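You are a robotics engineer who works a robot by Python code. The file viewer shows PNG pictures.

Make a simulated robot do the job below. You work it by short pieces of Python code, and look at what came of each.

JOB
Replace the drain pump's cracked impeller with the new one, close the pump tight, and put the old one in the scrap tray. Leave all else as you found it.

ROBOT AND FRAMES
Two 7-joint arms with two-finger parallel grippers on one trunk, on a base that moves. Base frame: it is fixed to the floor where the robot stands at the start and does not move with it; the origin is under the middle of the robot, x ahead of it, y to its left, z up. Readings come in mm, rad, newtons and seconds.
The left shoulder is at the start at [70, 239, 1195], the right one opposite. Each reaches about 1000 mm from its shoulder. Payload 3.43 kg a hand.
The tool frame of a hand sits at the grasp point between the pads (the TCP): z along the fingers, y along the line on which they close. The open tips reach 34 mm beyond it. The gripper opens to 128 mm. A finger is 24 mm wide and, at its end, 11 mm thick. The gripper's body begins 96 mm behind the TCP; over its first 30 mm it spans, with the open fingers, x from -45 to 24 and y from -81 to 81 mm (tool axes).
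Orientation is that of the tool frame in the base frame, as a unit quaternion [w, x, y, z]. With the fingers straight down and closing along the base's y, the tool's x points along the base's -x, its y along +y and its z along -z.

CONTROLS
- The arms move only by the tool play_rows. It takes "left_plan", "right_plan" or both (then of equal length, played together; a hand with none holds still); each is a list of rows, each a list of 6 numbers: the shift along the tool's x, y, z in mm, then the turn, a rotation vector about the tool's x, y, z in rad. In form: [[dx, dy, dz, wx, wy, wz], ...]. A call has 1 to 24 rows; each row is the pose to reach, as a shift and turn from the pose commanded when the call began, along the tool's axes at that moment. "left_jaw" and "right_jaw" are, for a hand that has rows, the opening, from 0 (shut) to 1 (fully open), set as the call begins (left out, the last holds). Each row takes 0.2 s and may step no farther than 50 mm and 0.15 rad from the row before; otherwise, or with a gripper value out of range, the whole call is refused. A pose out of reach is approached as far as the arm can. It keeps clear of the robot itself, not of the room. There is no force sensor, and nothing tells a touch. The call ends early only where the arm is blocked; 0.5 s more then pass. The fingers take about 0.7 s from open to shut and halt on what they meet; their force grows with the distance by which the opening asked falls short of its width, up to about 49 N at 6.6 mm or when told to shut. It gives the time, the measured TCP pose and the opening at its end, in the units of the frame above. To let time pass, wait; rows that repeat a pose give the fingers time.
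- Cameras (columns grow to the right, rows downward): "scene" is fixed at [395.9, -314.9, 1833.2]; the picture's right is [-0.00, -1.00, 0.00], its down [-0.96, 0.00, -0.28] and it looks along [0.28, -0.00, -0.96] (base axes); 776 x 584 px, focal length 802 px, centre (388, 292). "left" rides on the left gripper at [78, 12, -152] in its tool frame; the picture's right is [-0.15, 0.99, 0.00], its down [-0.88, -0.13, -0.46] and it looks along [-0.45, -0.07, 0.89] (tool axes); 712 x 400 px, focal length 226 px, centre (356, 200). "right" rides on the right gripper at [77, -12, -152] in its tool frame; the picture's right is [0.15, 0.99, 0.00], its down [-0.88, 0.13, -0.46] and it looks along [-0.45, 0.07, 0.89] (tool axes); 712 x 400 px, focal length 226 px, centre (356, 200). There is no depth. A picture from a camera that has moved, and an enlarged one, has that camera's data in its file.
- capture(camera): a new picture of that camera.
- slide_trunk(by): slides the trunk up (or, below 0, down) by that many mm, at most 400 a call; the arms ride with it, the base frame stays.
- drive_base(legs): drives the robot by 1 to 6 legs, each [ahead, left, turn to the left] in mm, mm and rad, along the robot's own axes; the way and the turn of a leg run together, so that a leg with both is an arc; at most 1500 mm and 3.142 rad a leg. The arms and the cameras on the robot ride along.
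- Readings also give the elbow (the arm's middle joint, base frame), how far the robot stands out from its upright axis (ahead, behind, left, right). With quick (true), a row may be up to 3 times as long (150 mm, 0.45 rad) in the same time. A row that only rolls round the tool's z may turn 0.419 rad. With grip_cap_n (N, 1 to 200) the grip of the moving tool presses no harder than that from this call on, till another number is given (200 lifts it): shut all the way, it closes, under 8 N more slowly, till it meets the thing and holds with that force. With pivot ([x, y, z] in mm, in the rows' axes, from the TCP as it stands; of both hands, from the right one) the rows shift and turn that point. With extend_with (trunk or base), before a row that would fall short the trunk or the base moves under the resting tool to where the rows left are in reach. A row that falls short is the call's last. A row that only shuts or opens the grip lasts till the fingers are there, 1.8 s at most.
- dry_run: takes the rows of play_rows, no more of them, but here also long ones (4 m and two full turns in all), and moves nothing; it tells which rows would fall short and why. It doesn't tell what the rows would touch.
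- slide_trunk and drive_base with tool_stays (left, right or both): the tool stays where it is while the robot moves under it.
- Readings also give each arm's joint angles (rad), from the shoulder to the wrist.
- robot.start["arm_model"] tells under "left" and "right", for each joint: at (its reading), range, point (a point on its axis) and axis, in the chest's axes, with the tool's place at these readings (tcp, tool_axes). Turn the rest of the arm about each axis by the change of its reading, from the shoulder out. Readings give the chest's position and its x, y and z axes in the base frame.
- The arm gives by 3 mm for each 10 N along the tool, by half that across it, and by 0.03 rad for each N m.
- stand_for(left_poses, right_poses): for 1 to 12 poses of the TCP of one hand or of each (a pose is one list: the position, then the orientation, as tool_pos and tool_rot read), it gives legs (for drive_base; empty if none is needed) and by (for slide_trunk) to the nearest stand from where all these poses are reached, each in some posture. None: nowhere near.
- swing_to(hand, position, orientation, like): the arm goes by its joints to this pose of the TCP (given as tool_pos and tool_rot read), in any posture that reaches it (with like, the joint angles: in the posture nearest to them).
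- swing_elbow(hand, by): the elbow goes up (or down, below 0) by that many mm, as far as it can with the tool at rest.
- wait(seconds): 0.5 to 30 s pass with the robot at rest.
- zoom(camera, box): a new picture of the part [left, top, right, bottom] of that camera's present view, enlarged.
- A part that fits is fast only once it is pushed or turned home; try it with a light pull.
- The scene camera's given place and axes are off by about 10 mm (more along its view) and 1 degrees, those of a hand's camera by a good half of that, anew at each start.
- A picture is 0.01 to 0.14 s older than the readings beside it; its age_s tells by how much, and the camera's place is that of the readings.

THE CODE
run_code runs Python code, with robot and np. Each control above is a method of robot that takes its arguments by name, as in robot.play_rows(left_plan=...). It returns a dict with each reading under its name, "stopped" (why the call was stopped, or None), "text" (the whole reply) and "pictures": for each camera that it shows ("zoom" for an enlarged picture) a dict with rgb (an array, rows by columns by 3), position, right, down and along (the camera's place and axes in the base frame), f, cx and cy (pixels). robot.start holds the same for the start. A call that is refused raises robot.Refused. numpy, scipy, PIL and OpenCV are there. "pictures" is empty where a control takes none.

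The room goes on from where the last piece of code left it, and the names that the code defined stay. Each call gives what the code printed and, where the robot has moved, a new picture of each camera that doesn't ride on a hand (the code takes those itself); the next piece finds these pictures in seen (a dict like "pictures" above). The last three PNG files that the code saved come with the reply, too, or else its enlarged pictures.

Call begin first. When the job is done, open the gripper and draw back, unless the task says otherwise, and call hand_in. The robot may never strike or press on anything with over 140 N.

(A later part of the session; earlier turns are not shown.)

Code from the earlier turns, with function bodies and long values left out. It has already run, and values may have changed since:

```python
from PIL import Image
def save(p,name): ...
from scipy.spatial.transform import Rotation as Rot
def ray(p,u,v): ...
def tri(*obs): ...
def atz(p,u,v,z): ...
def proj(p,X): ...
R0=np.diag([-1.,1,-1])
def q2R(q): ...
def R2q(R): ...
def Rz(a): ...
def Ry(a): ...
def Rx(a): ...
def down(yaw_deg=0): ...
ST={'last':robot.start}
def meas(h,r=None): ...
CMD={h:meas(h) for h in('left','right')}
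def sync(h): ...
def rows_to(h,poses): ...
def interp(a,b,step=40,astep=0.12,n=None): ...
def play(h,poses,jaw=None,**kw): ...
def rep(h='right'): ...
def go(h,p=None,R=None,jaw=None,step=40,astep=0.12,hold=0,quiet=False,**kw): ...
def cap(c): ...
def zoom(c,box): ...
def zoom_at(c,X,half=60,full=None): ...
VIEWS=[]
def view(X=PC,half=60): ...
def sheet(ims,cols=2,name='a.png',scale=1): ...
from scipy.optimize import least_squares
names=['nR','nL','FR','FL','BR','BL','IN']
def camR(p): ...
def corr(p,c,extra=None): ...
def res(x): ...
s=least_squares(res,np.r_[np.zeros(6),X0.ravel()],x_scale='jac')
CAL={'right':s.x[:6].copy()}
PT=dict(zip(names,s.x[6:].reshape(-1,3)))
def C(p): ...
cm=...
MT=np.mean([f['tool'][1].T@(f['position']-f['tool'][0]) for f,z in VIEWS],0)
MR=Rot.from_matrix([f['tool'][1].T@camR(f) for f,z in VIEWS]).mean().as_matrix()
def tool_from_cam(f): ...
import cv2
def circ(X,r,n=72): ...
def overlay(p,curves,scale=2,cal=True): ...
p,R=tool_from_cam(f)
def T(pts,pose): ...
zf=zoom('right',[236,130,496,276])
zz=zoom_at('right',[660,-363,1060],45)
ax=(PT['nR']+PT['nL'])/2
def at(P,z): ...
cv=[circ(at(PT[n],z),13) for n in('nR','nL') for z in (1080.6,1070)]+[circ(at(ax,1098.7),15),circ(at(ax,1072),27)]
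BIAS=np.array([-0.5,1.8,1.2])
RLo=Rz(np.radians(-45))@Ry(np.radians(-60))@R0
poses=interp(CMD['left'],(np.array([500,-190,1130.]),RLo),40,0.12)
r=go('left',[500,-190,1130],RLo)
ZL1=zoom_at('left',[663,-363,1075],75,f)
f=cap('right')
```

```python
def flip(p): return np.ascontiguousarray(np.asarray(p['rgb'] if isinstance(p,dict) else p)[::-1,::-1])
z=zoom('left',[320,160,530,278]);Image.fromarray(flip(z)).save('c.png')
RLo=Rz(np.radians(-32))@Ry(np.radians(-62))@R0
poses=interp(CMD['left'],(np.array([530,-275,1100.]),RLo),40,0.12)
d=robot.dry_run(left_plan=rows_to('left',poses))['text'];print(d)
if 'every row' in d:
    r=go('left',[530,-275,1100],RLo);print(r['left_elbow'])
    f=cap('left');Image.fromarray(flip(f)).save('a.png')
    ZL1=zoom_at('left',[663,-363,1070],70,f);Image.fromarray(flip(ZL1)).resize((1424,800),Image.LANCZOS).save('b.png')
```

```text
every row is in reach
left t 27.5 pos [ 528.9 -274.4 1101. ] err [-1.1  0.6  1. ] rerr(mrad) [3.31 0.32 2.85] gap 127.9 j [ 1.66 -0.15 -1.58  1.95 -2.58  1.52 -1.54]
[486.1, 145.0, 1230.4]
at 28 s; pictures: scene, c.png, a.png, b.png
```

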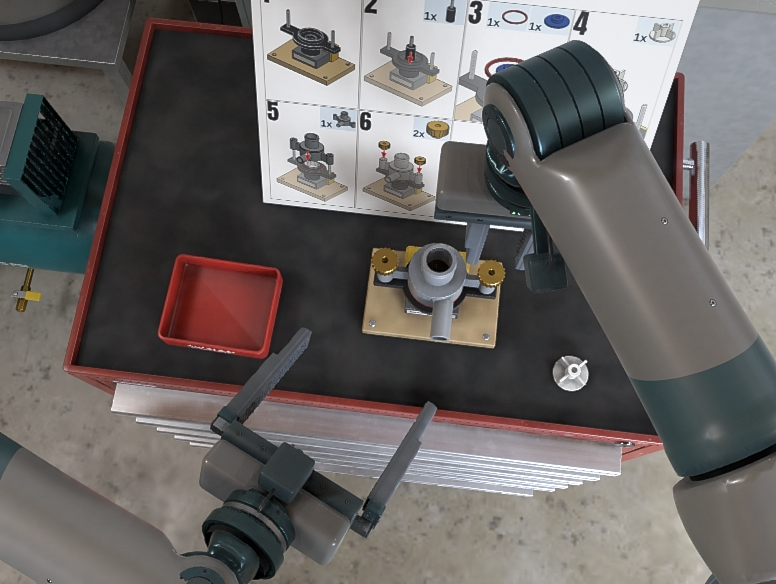

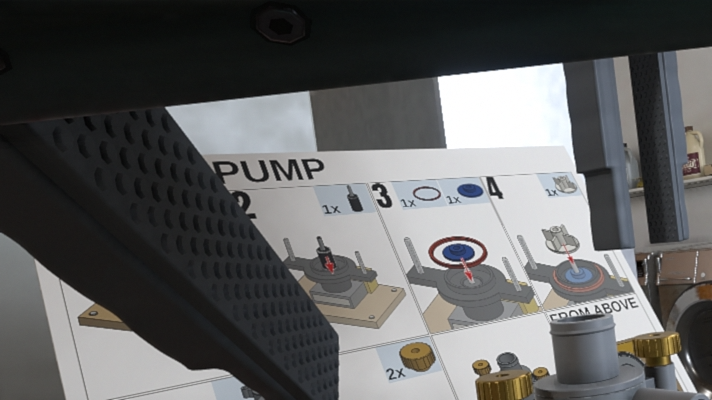

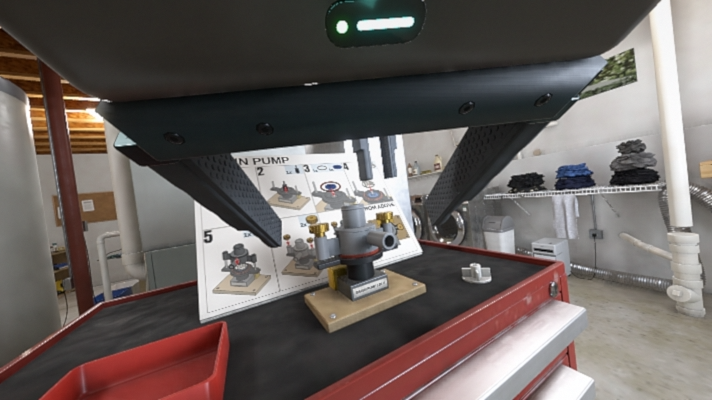

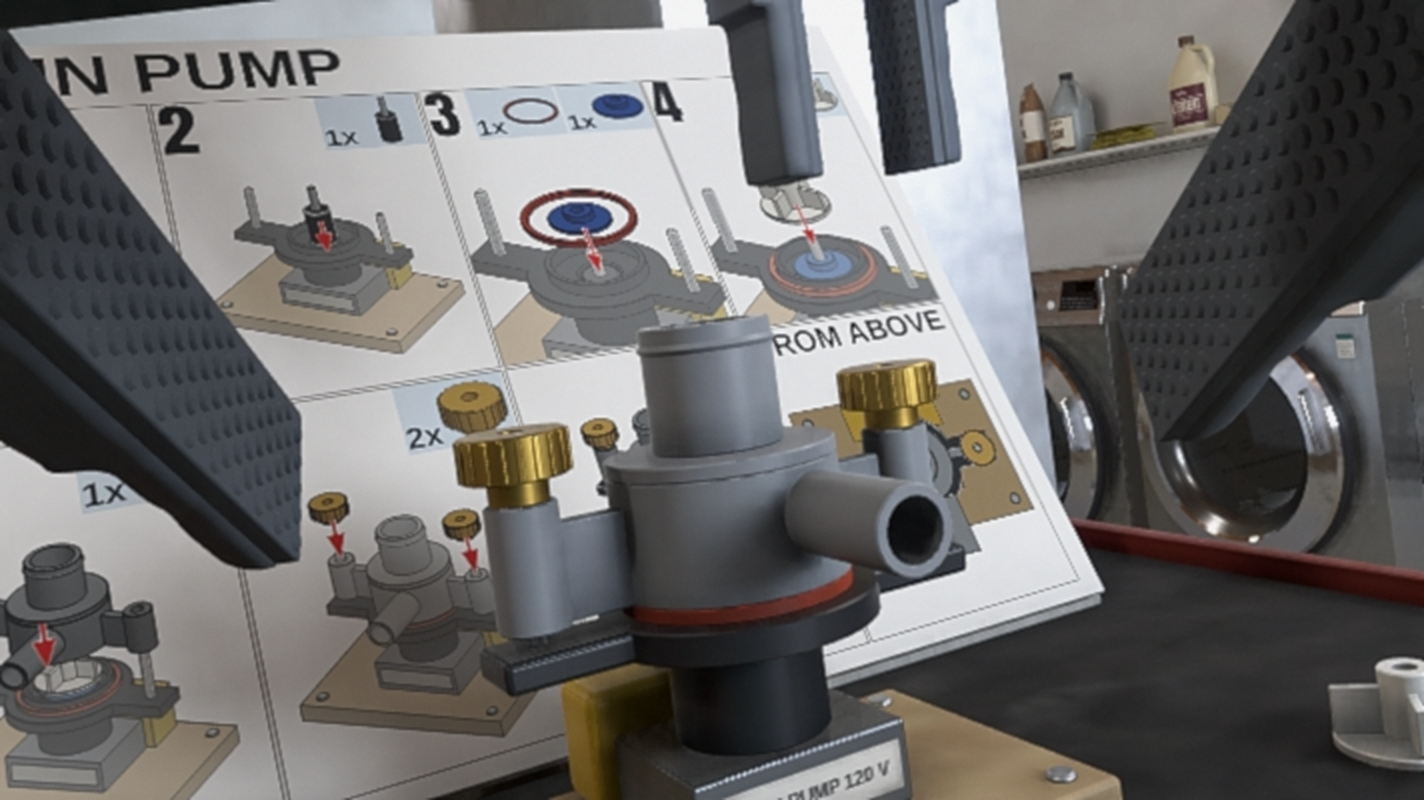

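```python
def flipped(p):
    q=dict(p);H,W=p['rgb'].shape[:2];q['rgb']=flip(p);q['right']=-np.array(p['right']);q['down']=-np.array(p['down']);q['cx']=W-p['cx'];q['cy']=H-p['cy'];q['flipped']=not p.get('flipped',False);return q
def C(p):
    if p.get('flipped'):return flipped(corr(flipped(p),CAL[p['cam']]))
    return corr(p,CAL[p['cam']])
def big(p,name,s=2): Image.fromarray(np.asarray(p['rgb']).astype(np.uint8)).resize((p['rgb'].shape[1]*s,p['rgb'].shape[0]*s),Image.LANCZOS).save(name)
ZL2=flipped(zoom_at('left',[655,-363,1030],70));big(ZL2,'a.png')
REF=flipped(zoom_at('left',[663,-363,1068],33));big(REF,'b.png')
SREF=zoom('scene',[370,235,510,310])
SREF2=zoom('scene',[350,220,520,360])
```

```text
at 28 s; pictures: a.png, b.png
```

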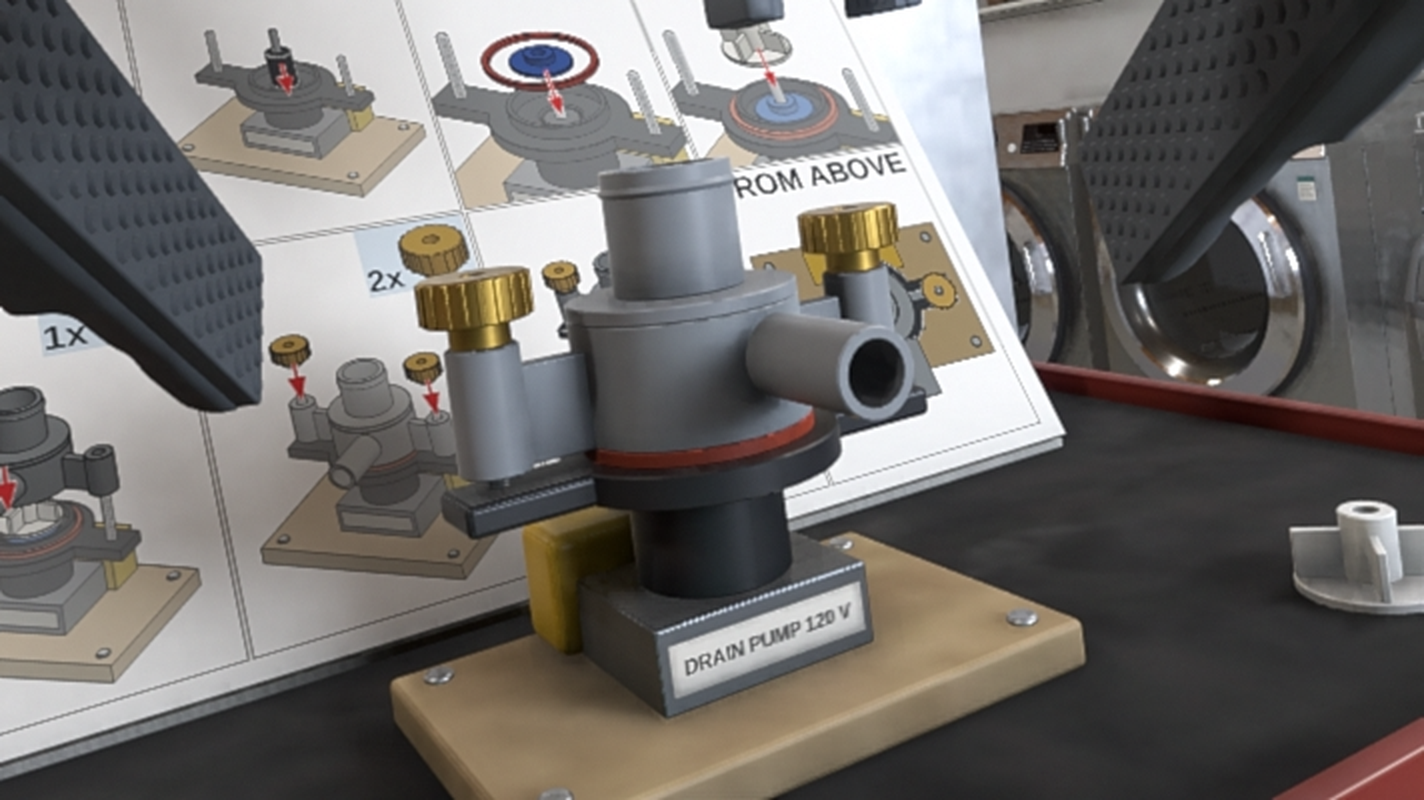

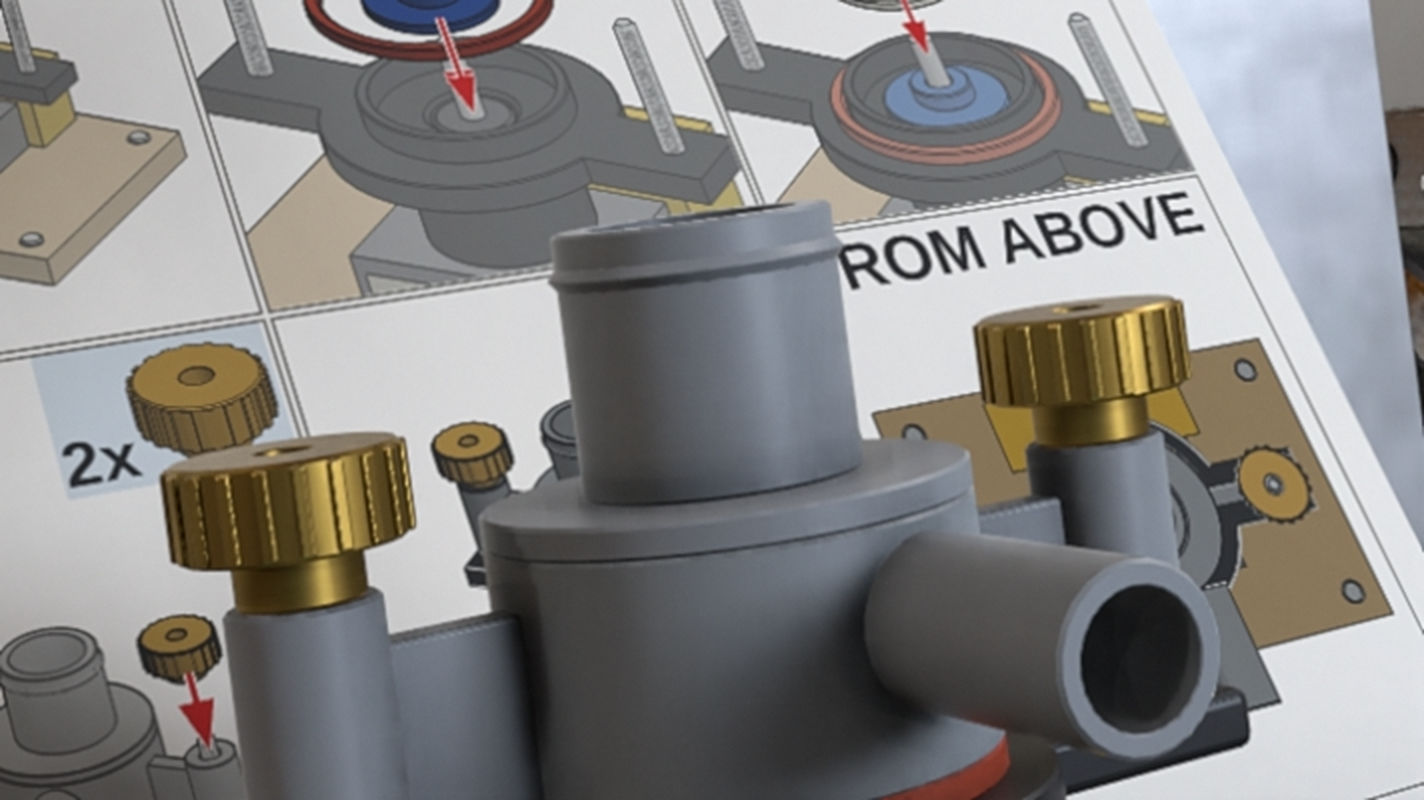

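```python
def fitcam(cam,obs,sp=5,sr=0.012):
    def rs(c):
        CAL[cam]=c
        return np.r_[np.concatenate([proj(C(p),X)-np.array(uv) for p,X,uv in obs]),c[:3]/sp,c[3:]/sr]
    s=least_squares(rs,np.zeros(6),x_scale=[1,1,1,.002,.002,.002]);CAL[cam]=s.x;print(cam,s.x[:3],s.x[3:]*1000,s.fun[:-6])
h=lambda u,v:(u/2,v/2)
fitcam('left',[(REF,PT['nL'],h(284,452)),(REF,PT['nR'],h(1079,309)),(ZL2,PT['FR'],h(1021,616)),(ZL2,PT['BL'],h(438,674)),(ZL2,PT['BR'],h(841,542)),(ZL2,PT['FL'],h(556,796)),(REF,at(ax,1098.7),h(690,218))])
fitcam('scene',[(SREF2,PT['nL'],(179,167)),(SREF2,PT['nR'],(624,218)),(SREF2,PT['FL'],(127,430)),(SREF2,PT['FR'],(601,485)),(SREF2,at(ax,1098.7),(406,167))],10,0.02)
cv=[circ(at(PT[n],z),r) for n in('nR','nL') for z,r in ((1080.6,13.3),(1069.6,13.3),(1063.6,7))]+[circ(at(ax,1098.7),16),circ(at(ax,1067),28.5)]
Image.fromarray(overlay(REF,cv)).save('a.png')
f=cap('right');z=zoom_at('right',[657,-416,1110],45,f);tp=tool_from_cam(f)
g=17.2
cv=[T([[-12,s_*g,-30],[-12,s_*g,34],[12,s_*g,34],[12,s_*g,-30]],tp) for s_ in(1,-1)]+[circ(PT['nR'],13.3)]
Image.fromarray(overlay(z,cv)).save('b.png')
z=flipped(zoom_at('left',[657,-416,1125],40));Image.fromarray(overlay(z,cv)).save('c.png')
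```

```text
left [-1.68  8.48  2.23] [-1.37 11.29 -6.68] [ 0.42 -0.98 -0.95 -2.5  -0.12 -0.36  1.09  0.78 -0.98  1.41 -1.18  0.64
  1.07  2.19]
scene [ -1.77 -15.62  -7.8 ] [ 8.46 -1.42  3.42] [ 0.52 -0.27  0.03 -0.74 -0.25 -0.02  0.14  0.43 -0.44  0.6 ]
at 28 s; pictures: a.png, b.png, c.png
```

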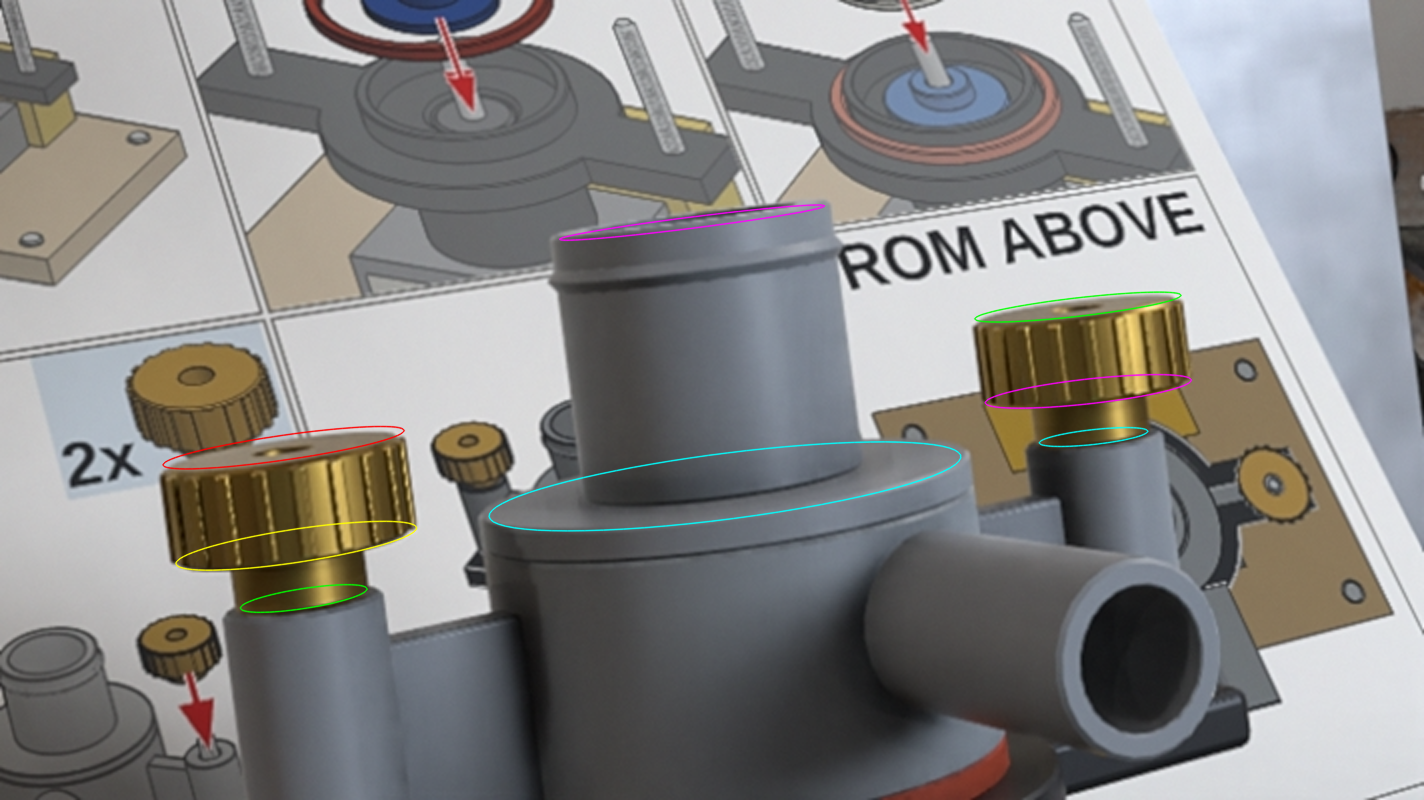

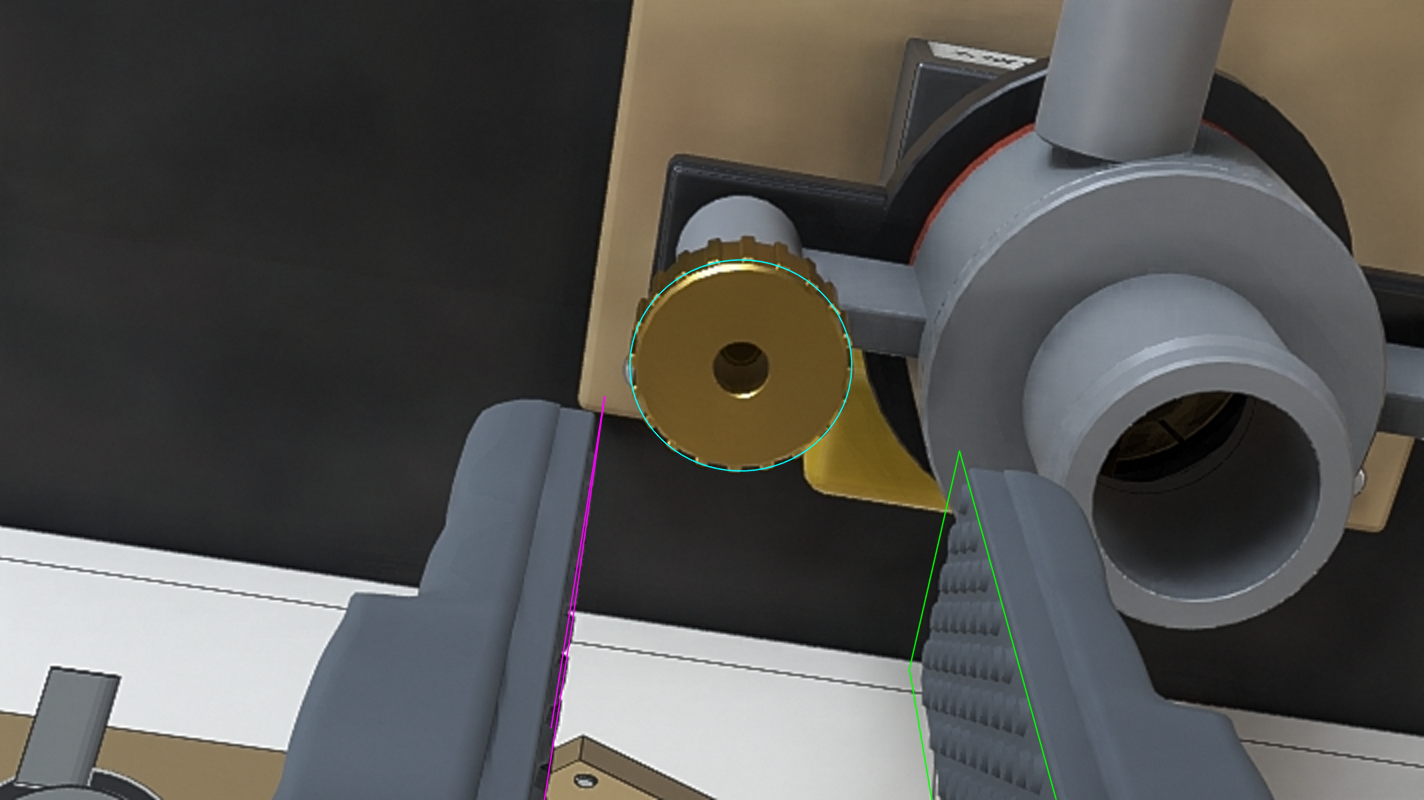

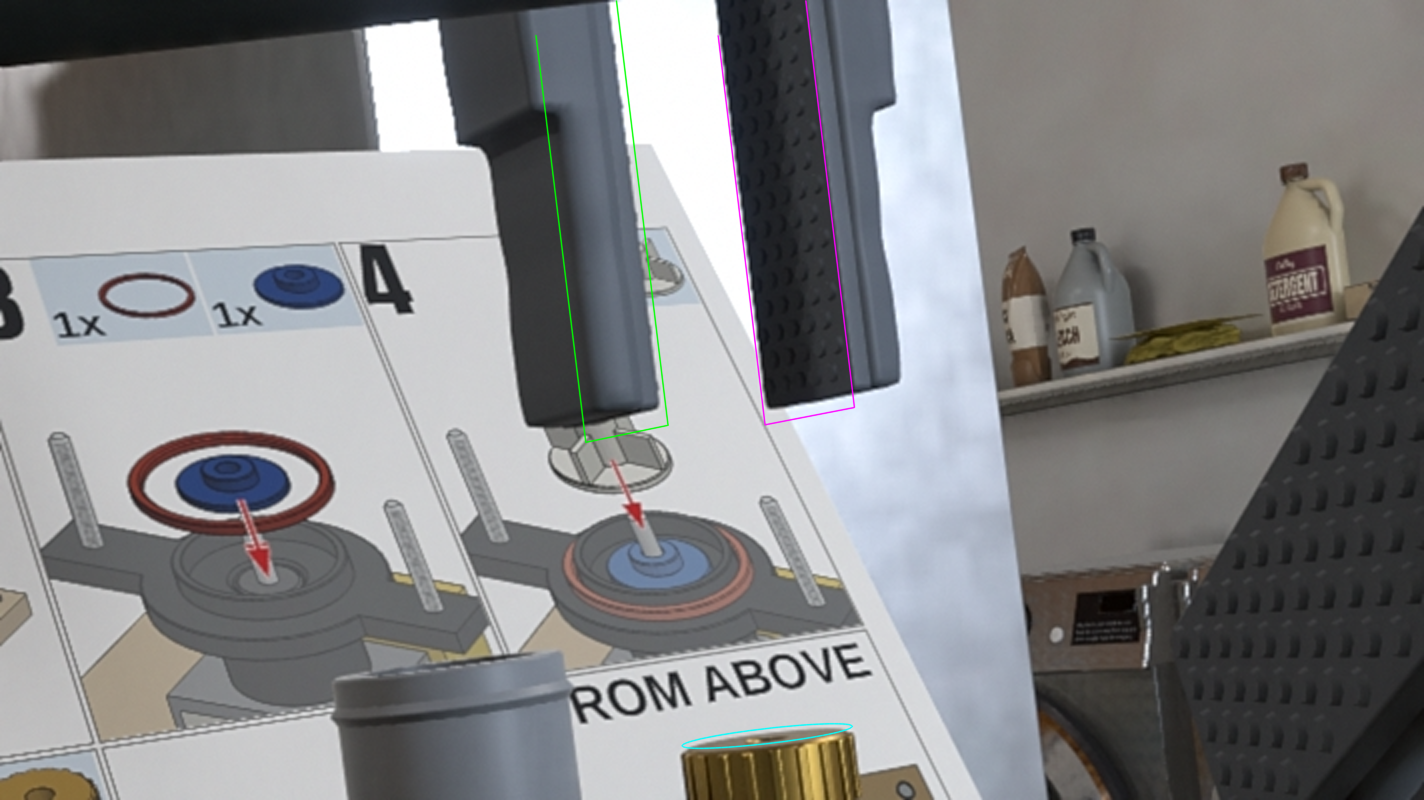

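```python
TIP=31.5
def yaw_now():
    R=CMD['right'][1]@R0.T;return np.degrees(np.arctan2(R[1,0],R[0,0]))
YAW=[-7.]
def roll(to,dz=0,step=22,jaw=None,hold=0,xy=None,**kw):
    p0=CMD['right'][0].copy();y0=YAW[0];n=max(1,int(np.ceil(abs(to-y0)/step)));n_ch=max(1,min(24,int(160//step)))
    d=np.array([0,0,dz],float)
    if xy is not None:d[:2]=np.array(xy)-p0[:2]
    poses=[(p0+d*i/n,down(y0+(to-y0)*i/n)) for i in range(1,n+1)];ys=[y0+(to-y0)*i/n for i in range(1,n+1)]
    poses+=[poses[-1]]*hold;ys+=[to]*hold
    for i in range(0,len(poses),24):
        ch=poses[i:i+24];pc,Rc=CMD['right'];ya=YAW[0]
        rows=[[float(x) for x in np.r_[Rc.T@(p-pc),0,0,-np.radians(y-ya)]] for (p,R),y in zip(ch,ys[i:i+24])]
        a=dict(right_plan=rows)
        if jaw is not None and i==0:a['right_jaw']=float(jaw)
        r=robot.play_rows(**a,**kw);ST['last']=r
        if r['stopped']:
            print('STOPPED',r['stopped']);sync('right');y=yaw_now();YAW[0]=y+360*round(((ya+ys[i:i+24][-1])/2-y)/360);return r
        CMD['right']=ch[-1];YAW[0]=ys[i:i+24][-1]
    return r
def est():
    f=cap('right');p,R=tool_from_cam(f);return p,R,f
def tipc():
    p,R,f=est();return p+R[:,2]*TIP,R
def show():
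    p,R,f=est();print('tip',p+R[:,2]*TIP,'vs aim',p+R[:,2]*TIP-(CMD['right'][0]+CMD['right'][1][:,2]*TIP),'rerr',1000*Rot.from_matrix(R@CMD['right'][1].T).as_rotvec(),'yaw',round(YAW[0],1),'gap',ST['last']['right_finger_gap'],'j7',ST['last']['right_joint angles'][6],'t',ST['last']['t'])
def side(X,half=33): return flipped(zoom_at('left',X,half))
def top(X,half=40): return zoom_at('right',X,half)
go('right',[656.4,-416.8,1125],jaw=37/128,quiet=True);show()
r=roll(-97);show()
go('right',[656.4,-416.8,1102],step=10,quiet=True);show()
sheet([side([660,-390,1075]),top(PT['nR'])],name='a.png')
```

```text
tip [ 656.12 -415.   1093.03] vs aim [-0.28  1.8  -0.47] rerr [ 1.74 -0.92  0.49] yaw -7.0 gap 37.4 j7 0.578 t 29.2
tip [ 655.15 -416.87 1093.17] vs aim [-1.25 -0.07 -0.33] rerr [ 1.    3.71 -0.03] yaw -97.0 gap 37.4 j7 2.093 t 30.8
tip [ 656.48 -415.16 1070.1 ] vs aim [ 0.08  1.64 -0.4 ] rerr [3.18 2.78 3.26] yaw -97.0 gap 37.4 j7 2.101 t 31.8
at 32 s; pictures: scene, a.png
```

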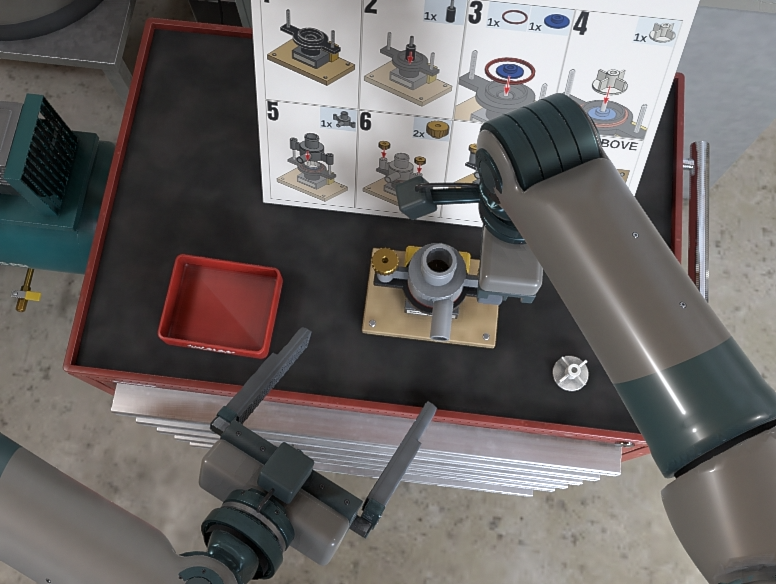

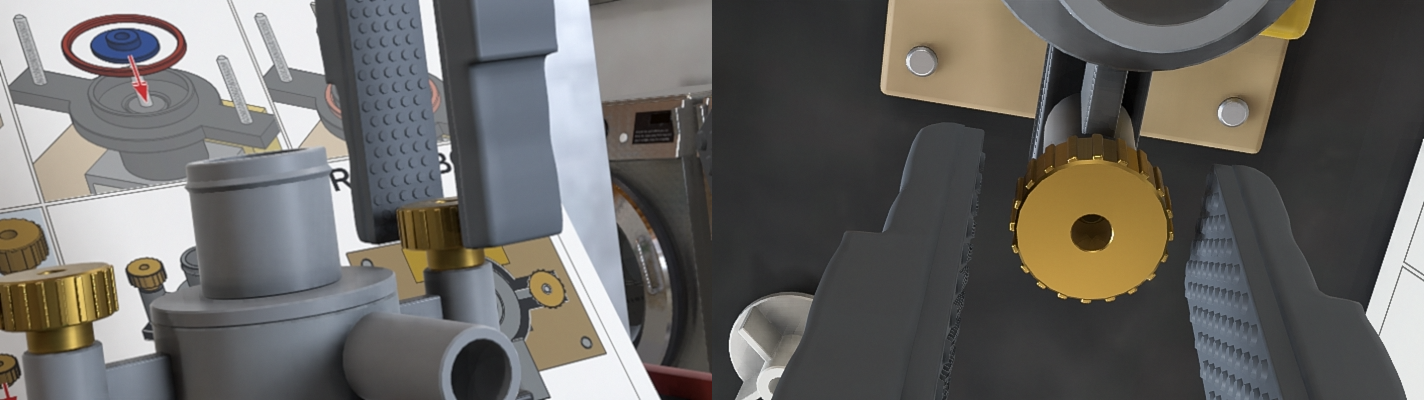

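```python
def intool(p):
    q=C(p);tp,tR=tool_from_cam(p);o=dict(q);o['position']=tR.T@(q['position']-tp)
    for k in('right','down','along'):o[k]=tR.T@np.array(q[k])
    return o
z=top(PT['nR']);print('nut in tool',atz(intool(z),380,233,21),'world',atz(C(z),380,233,1080.7))
go('right',[656.6,-417.6,1102.6],quiet=True);show()
go('right',jaw=0,quiet=True,hold=2);show()
a1=side([660,-390,1075]);b1=top(PT['nR'])
r=roll(-7,step=7.5);show()
sheet([a1,b1,side([660,-390,1075]),top(PT['nR'])],name='a.png')
```

```text
nut in tool [ 0.19  0.57 21.  ] world [ 657.09 -415.03 1080.7 ]
tip [ 656.08 -417.64 1070.96] vs aim [-0.52 -0.04 -0.14] rerr [3.81 2.67 2.92] yaw -97.0 gap 37.4 j7 2.098 t 32.3
tip [ 656.34 -417.94 1070.91] vs aim [-0.26 -0.34 -0.19] rerr [4.35 2.63 3.61] yaw -97.0 gap 24.2 j7 2.096 t 33.2
tip [ 657.27 -417.08 1069.07] vs aim [ 0.67  0.52 -2.03] rerr [-1.27 -6.62  1.39] yaw -7.0 gap 24.2 j7 0.588 t 36.1
at 36 s; pictures: scene, a.png
```

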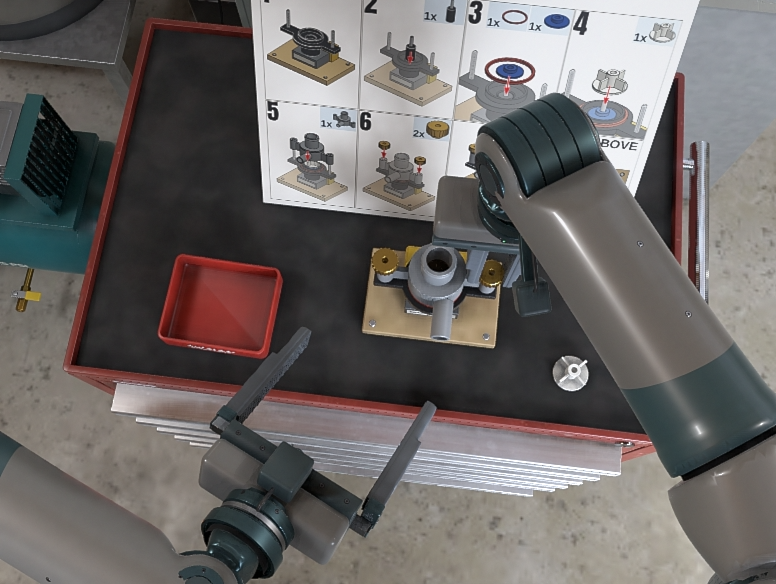

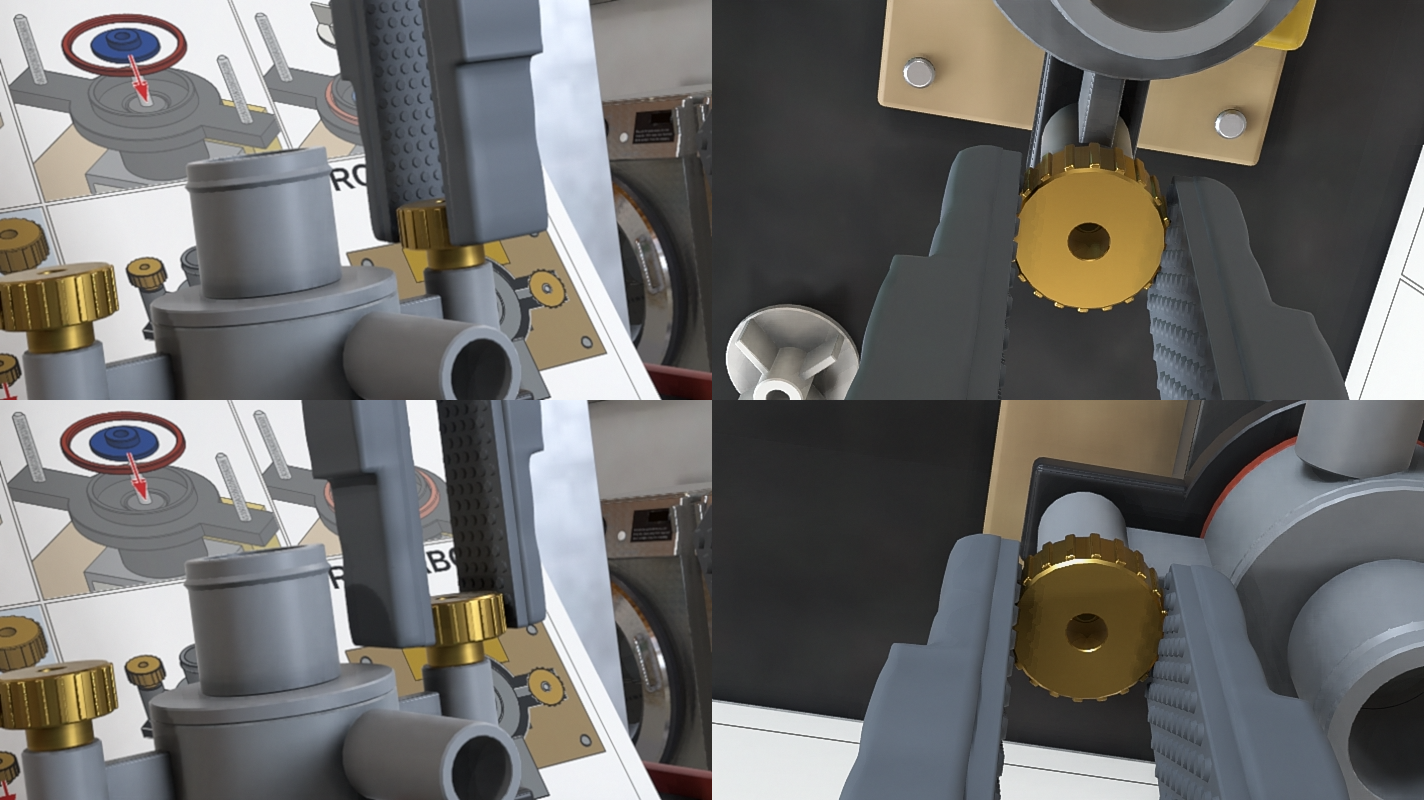

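```python
def gray(p): return cv2.cvtColor(np.asarray(p['rgb'] if isinstance(p,dict) else p).astype(np.uint8),cv2.COLOR_RGB2GRAY).astype(np.float32)
def warp_to(p,ref):
    K=lambda q:np.array([[q['f'],0,q['cx']-.5],[0,q['f'],q['cy']-.5],[0,0,1]])
    H=K(ref)@camR(ref).T@camR(p)@np.linalg.inv(K(p))
    return cv2.warpPerspective(np.asarray(p['rgb']).astype(np.uint8),H,ref['rgb'].shape[1::-1],flags=cv2.INTER_CUBIC)
def match(img,ref,box,m=25):
    x0,y0,x1,y1=box;t=gray(ref)[y0:y1,x0:x1];g=gray(img);X0=max(0,x0-m);Y0=max(0,y0-m)
    R=cv2.matchTemplate(g[Y0:y1+m,X0:x1+m],t,cv2.TM_CCOEFF_NORMED);_,mx,_,(i,j)=cv2.minMaxLoc(R)
    def sub(a,b,c): return 0.5*(a-c)/(a-2*b+c)
    di=sub(*R[j,i-1:i+2]) if 0<i<R.shape[1]-1 else 0;dj=sub(*R[j-1:j+2,i]) if 0<j<R.shape[0]-1 else 0
    return np.array([X0+i+di-x0,Y0+j+dj-y0]),mx
def aligned(box=(330,250,600,390)):
    p=side([663,-363,1068]);w=warp_to(p,REF);d,m=match(w,REF,box)
    return cv2.warpAffine(w,np.float32([[1,0,-d[0]],[0,1,-d[1]]]),w.shape[1::-1],flags=cv2.INTER_CUBIC)
def cropcmp(ims,box,name='a.png',s=4,cols=None):
    x0,y0,x1,y1=box
    sheet([cv2.resize(np.asarray(i['rgb'] if isinstance(i,dict) else i).astype(np.uint8)[y0:y1,x0:x1],None,fx=s,fy=s,interpolation=cv2.INTER_CUBIC) for i in ims],cols=cols or len(ims),name=name)
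A1=aligned()
go('right',CMD['right'][0]+[0,0,1],quiet=True)
r=roll(173,dz=1.5,step=7.5);show()
A2=aligned()
cropcmp([REF,A1,A2],(480,110,610,260),s=4)
big(top(PT['nR']),'b.png',1)
```

```text
tip [ 655.1  -417.41 1072.06] vs aim [-1.5   0.19 -1.54] rerr [1.06 5.19 4.68] yaw 173.0 gap 24.1 j7 -2.562 t 42.0
at 42 s; pictures: scene, a.png, b.png
```

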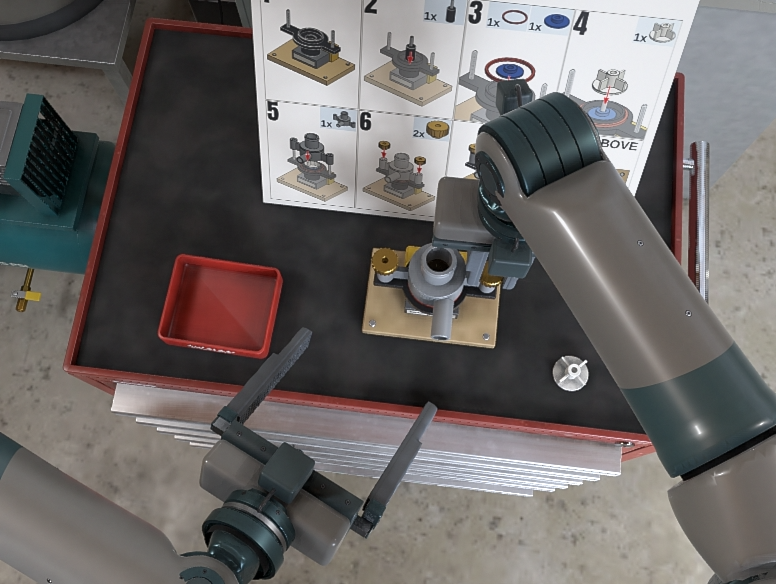

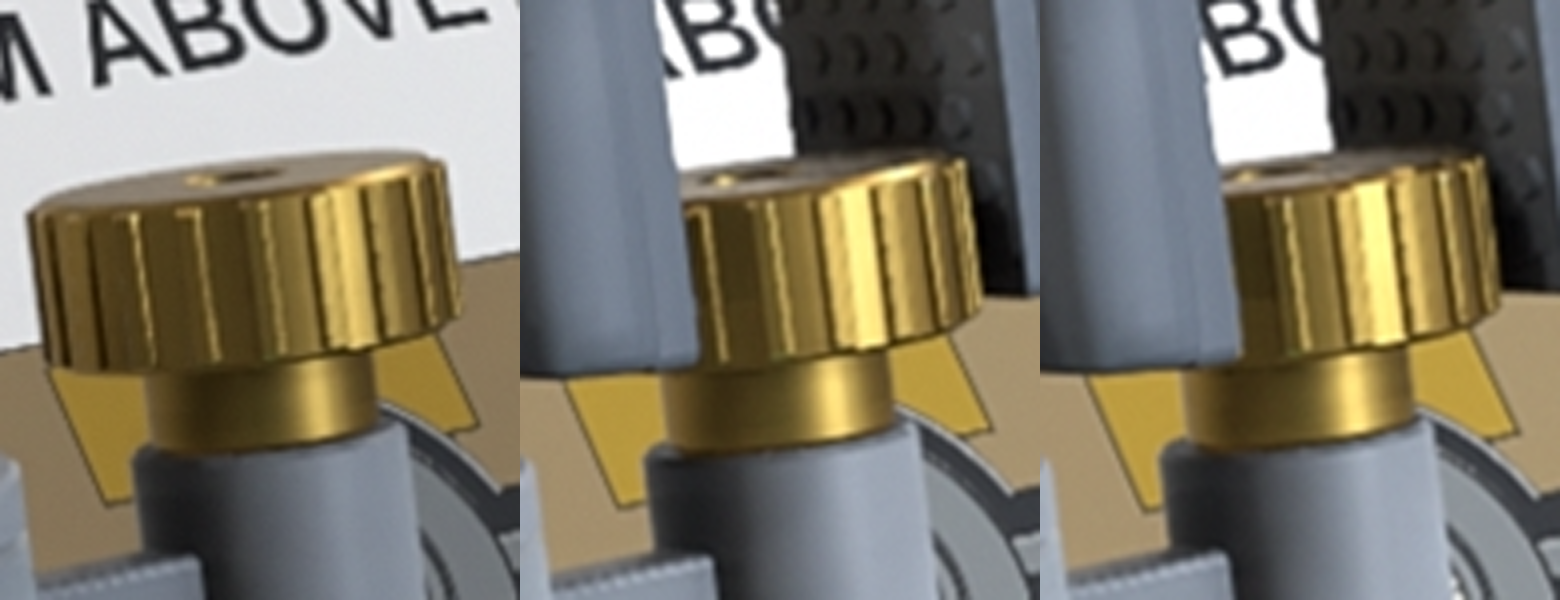

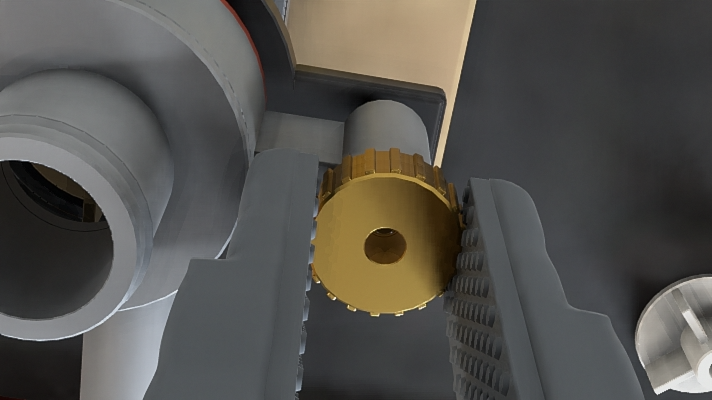

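```python
BG=(100,5,335,95)
def rise(img,box,m=45):
    # vertical shift of a patch of REF, in px up (slanted search along the stud)
    d,mx=match(img,REF,box,m);return -d[1],d[0],mx
PXMM={'nR':None,'nL':None}
for n in PXMM: PXMM[n]=proj(C(REF),PT[n])[1]-proj(C(REF),PT[n]+[0,0,1])[1]
print(PXMM)
NB={'nR':(540,188,598,212),'nL':(140,265,210,295)}
turns={'nR':0.75,'nL':0}
def stroke_out(n,xy,ztip,y0=-135,y1=180,lift=0.8):
    go('right',jaw=37/128,hold=2,quiet=True)
    go('right',[xy[0],xy[1],ztip+TIP],quiet=True)
    r=roll(y0,step=23)
    if r['stopped']:return False
    go('right',jaw=0,hold=3,quiet=True)
    go('right',CMD['right'][0]+[0,0,lift],quiet=True)
    r=roll(y1,step=15)
    if r['stopped']:return False
    turns[n]+=(y1-y0)/360;return True
L=[]
for k in range(2):
    ok=stroke_out('nR',(656.9,-417.0),1071.3+turns['nR']);show()
    A=aligned(BG);L.append(A);u=rise(A,NB['nR']);print('turns',turns,'rise mm',u[0]/PXMM['nR'],u)
    if not ok:break
cropcmp([REF]+L,(480,100,610,260),s=4)
big(top(PT['nR']),'b.png',1)
```

```text
{'nR': np.float64(3.831259445749083), 'nL': np.float64(4.452855676655133)}
tip [ 655.13 -416.43 1073.13] vs aim [-1.77  0.57  0.28] rerr [2.64 3.85 0.83] yaw 180.0 gap 24.7 j7 -2.67 t 53.6
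turns {'nR': 1.625, 'nL': 0} rise mm 1.560030851265339 (np.float32(5.976883), np.float32(-1.7658691), 0.8034651875495911)
tip [ 656.65 -415.81 1072.87] vs aim [-0.25  1.19 -0.86] rerr [1.41 1.67 2.76] yaw 180.0 gap 24.4 j7 -2.676 t 64.9
turns {'nR': 2.5, 'nL': 0} rise mm 2.3688631633096597 (np.float32(9.075729), np.float32(-3.3573608), 0.9297295808792114)
at 65 s; pictures: scene, a.png, b.png
```

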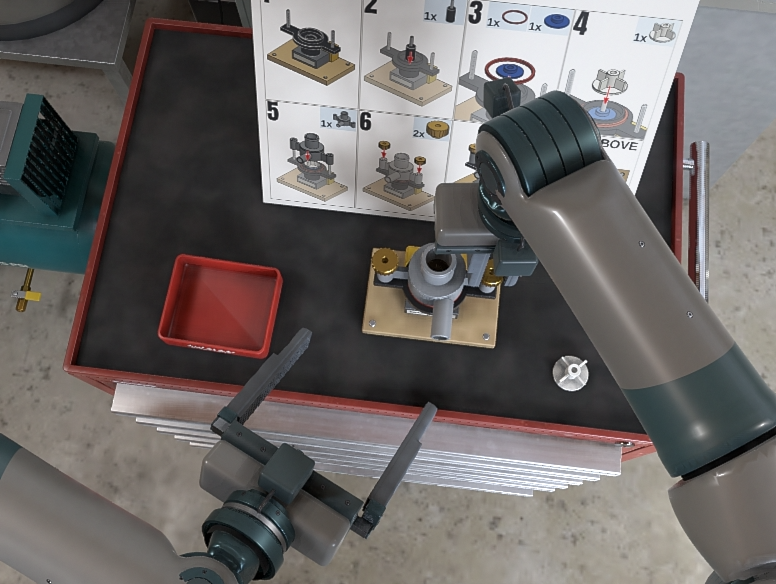

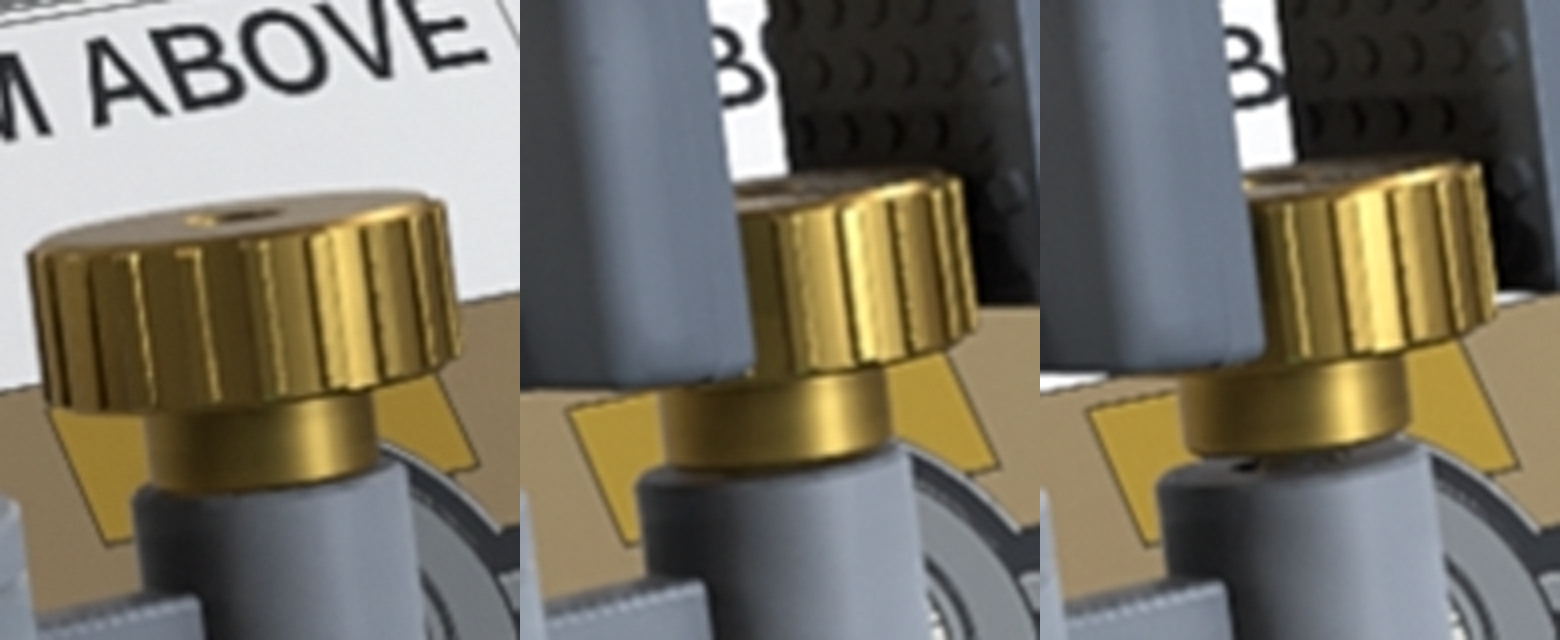

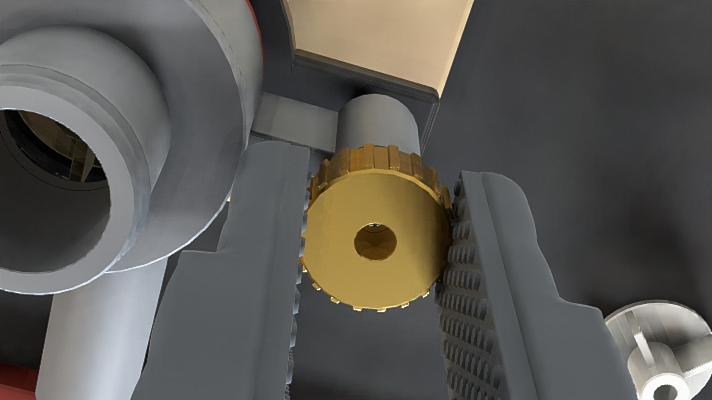

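```python
def unscrew(n,xy,maxk):
    L=[]
    for k in range(maxk):
        ok=stroke_out(n,xy,1071.0+turns[n])
        if not ok:show();break
        go('right',CMD['right'][0]+[0,0,2.5],hold=1,quiet=True);show()
        A=aligned(BG);L.append(A);u=rise(A,NB[n],60);mm=u[0]/PXMM[n];print('turns',turns[n],'rise mm',mm,u)
        if abs(mm-turns[n])>0.9:print('off the thread?');break
        go('right',CMD['right'][0]-[0,0,2.5],quiet=True)
    return L
L=unscrew('nR',(656.9,-417.0),4)
cropcmp(L,(480,90,610,260),s=3)
big(top(PT['nR']),'b.png',1)
```

```text
tip [ 656.65 -416.01 1074.44] vs aim [-0.25  0.99 -2.36] rerr [ 3.72  4.18 -0.78] yaw 180.0 gap 24.6 j7 -2.667 t 76.5
turns 3.375 rise mm 3.457831216688063 (np.float32(13.2478485), np.float32(-2.1375732), 0.7765854001045227)
tip [ 656.51 -416.5  1076.84] vs aim [-0.39  0.5  -0.84] rerr [ 1.73  3.85 -0.51] yaw 180.0 gap 24.1 j7 -2.67 t 89.0
turns 4.25 rise mm 6.608894321171377 (np.float32(25.320389), np.float32(-5.340393), 0.7769525647163391)
off the thread?
at 89 s; pictures: scene, a.png, b.png
```

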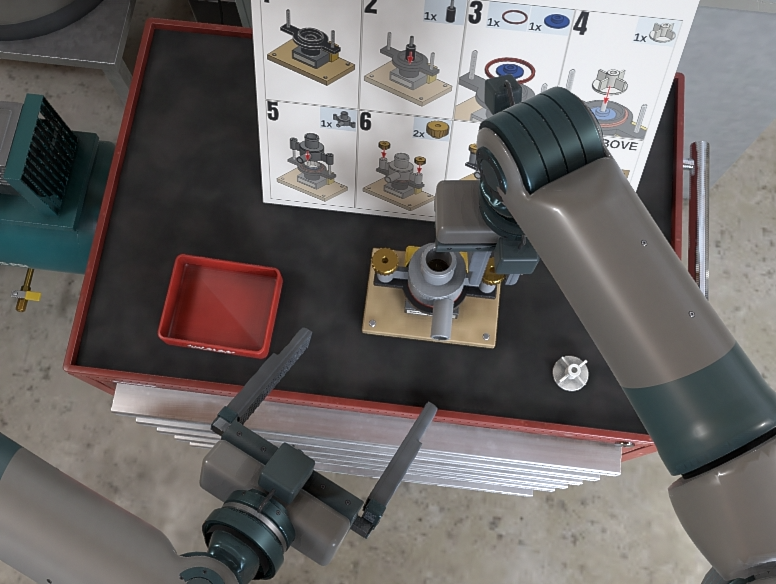

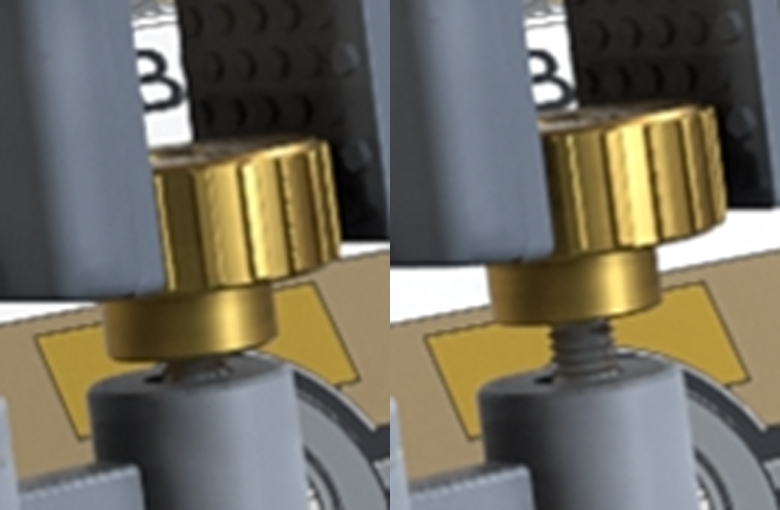

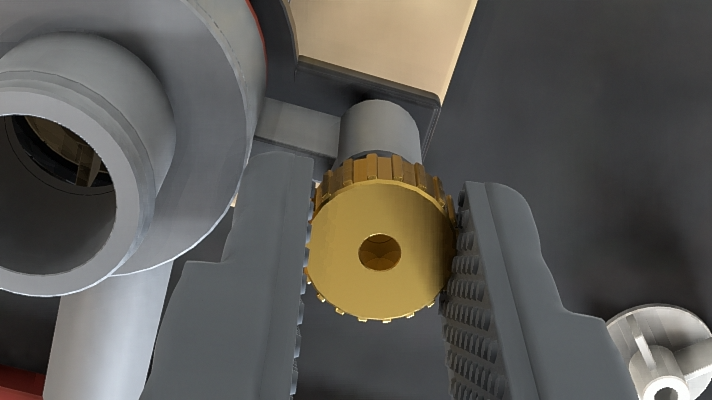

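```python
go('right',CMD['right'][0]+[0,0,4],step=2,quiet=True);show();A=aligned(BG);u=rise(A,NB['nR'],70);print(u[0]/PXMM['nR'])
if u[0]/PXMM['nR']>9:
    go('right',CMD['right'][0]+[0,0,8],step=2,quiet=True);show();B=aligned(BG)
    cropcmp([A,B],(480,50,610,260),s=4)
    go('right',CMD['right'][0]+[0,0,30],step=10,quiet=True)
    roll(-7,step=15);show()
    ZM=flipped(zoom_at('left',[600,-470,975],36));big(ZM,'b.png')
    ZS=zoom('scene',[470,290,620,410]);save(ZS,'c.png')
```

```text
tip [ 655.62 -415.52 1080.89] vs aim [-1.28  1.48 -0.78] rerr [-0.11  4.34 -0.71] yaw 180.0 gap 24.1 j7 -2.669 t 89.9
10.531013748808885
tip [ 655.48 -416.8  1087.63] vs aim [-1.42  0.2  -2.05] rerr [ 0.83  2.35 -1.36] yaw 180.0 gap 24.1 j7 -2.674 t 91.1
tip [ 657.13 -418.04 1119.  ] vs aim [ 0.23 -1.04 -0.68] rerr [ 2.8  -0.44 -0.  ] yaw -7.0 gap 24.1 j7 0.463 t 95.3
at 95 s; pictures: scene, a.png, b.png, c.png
```

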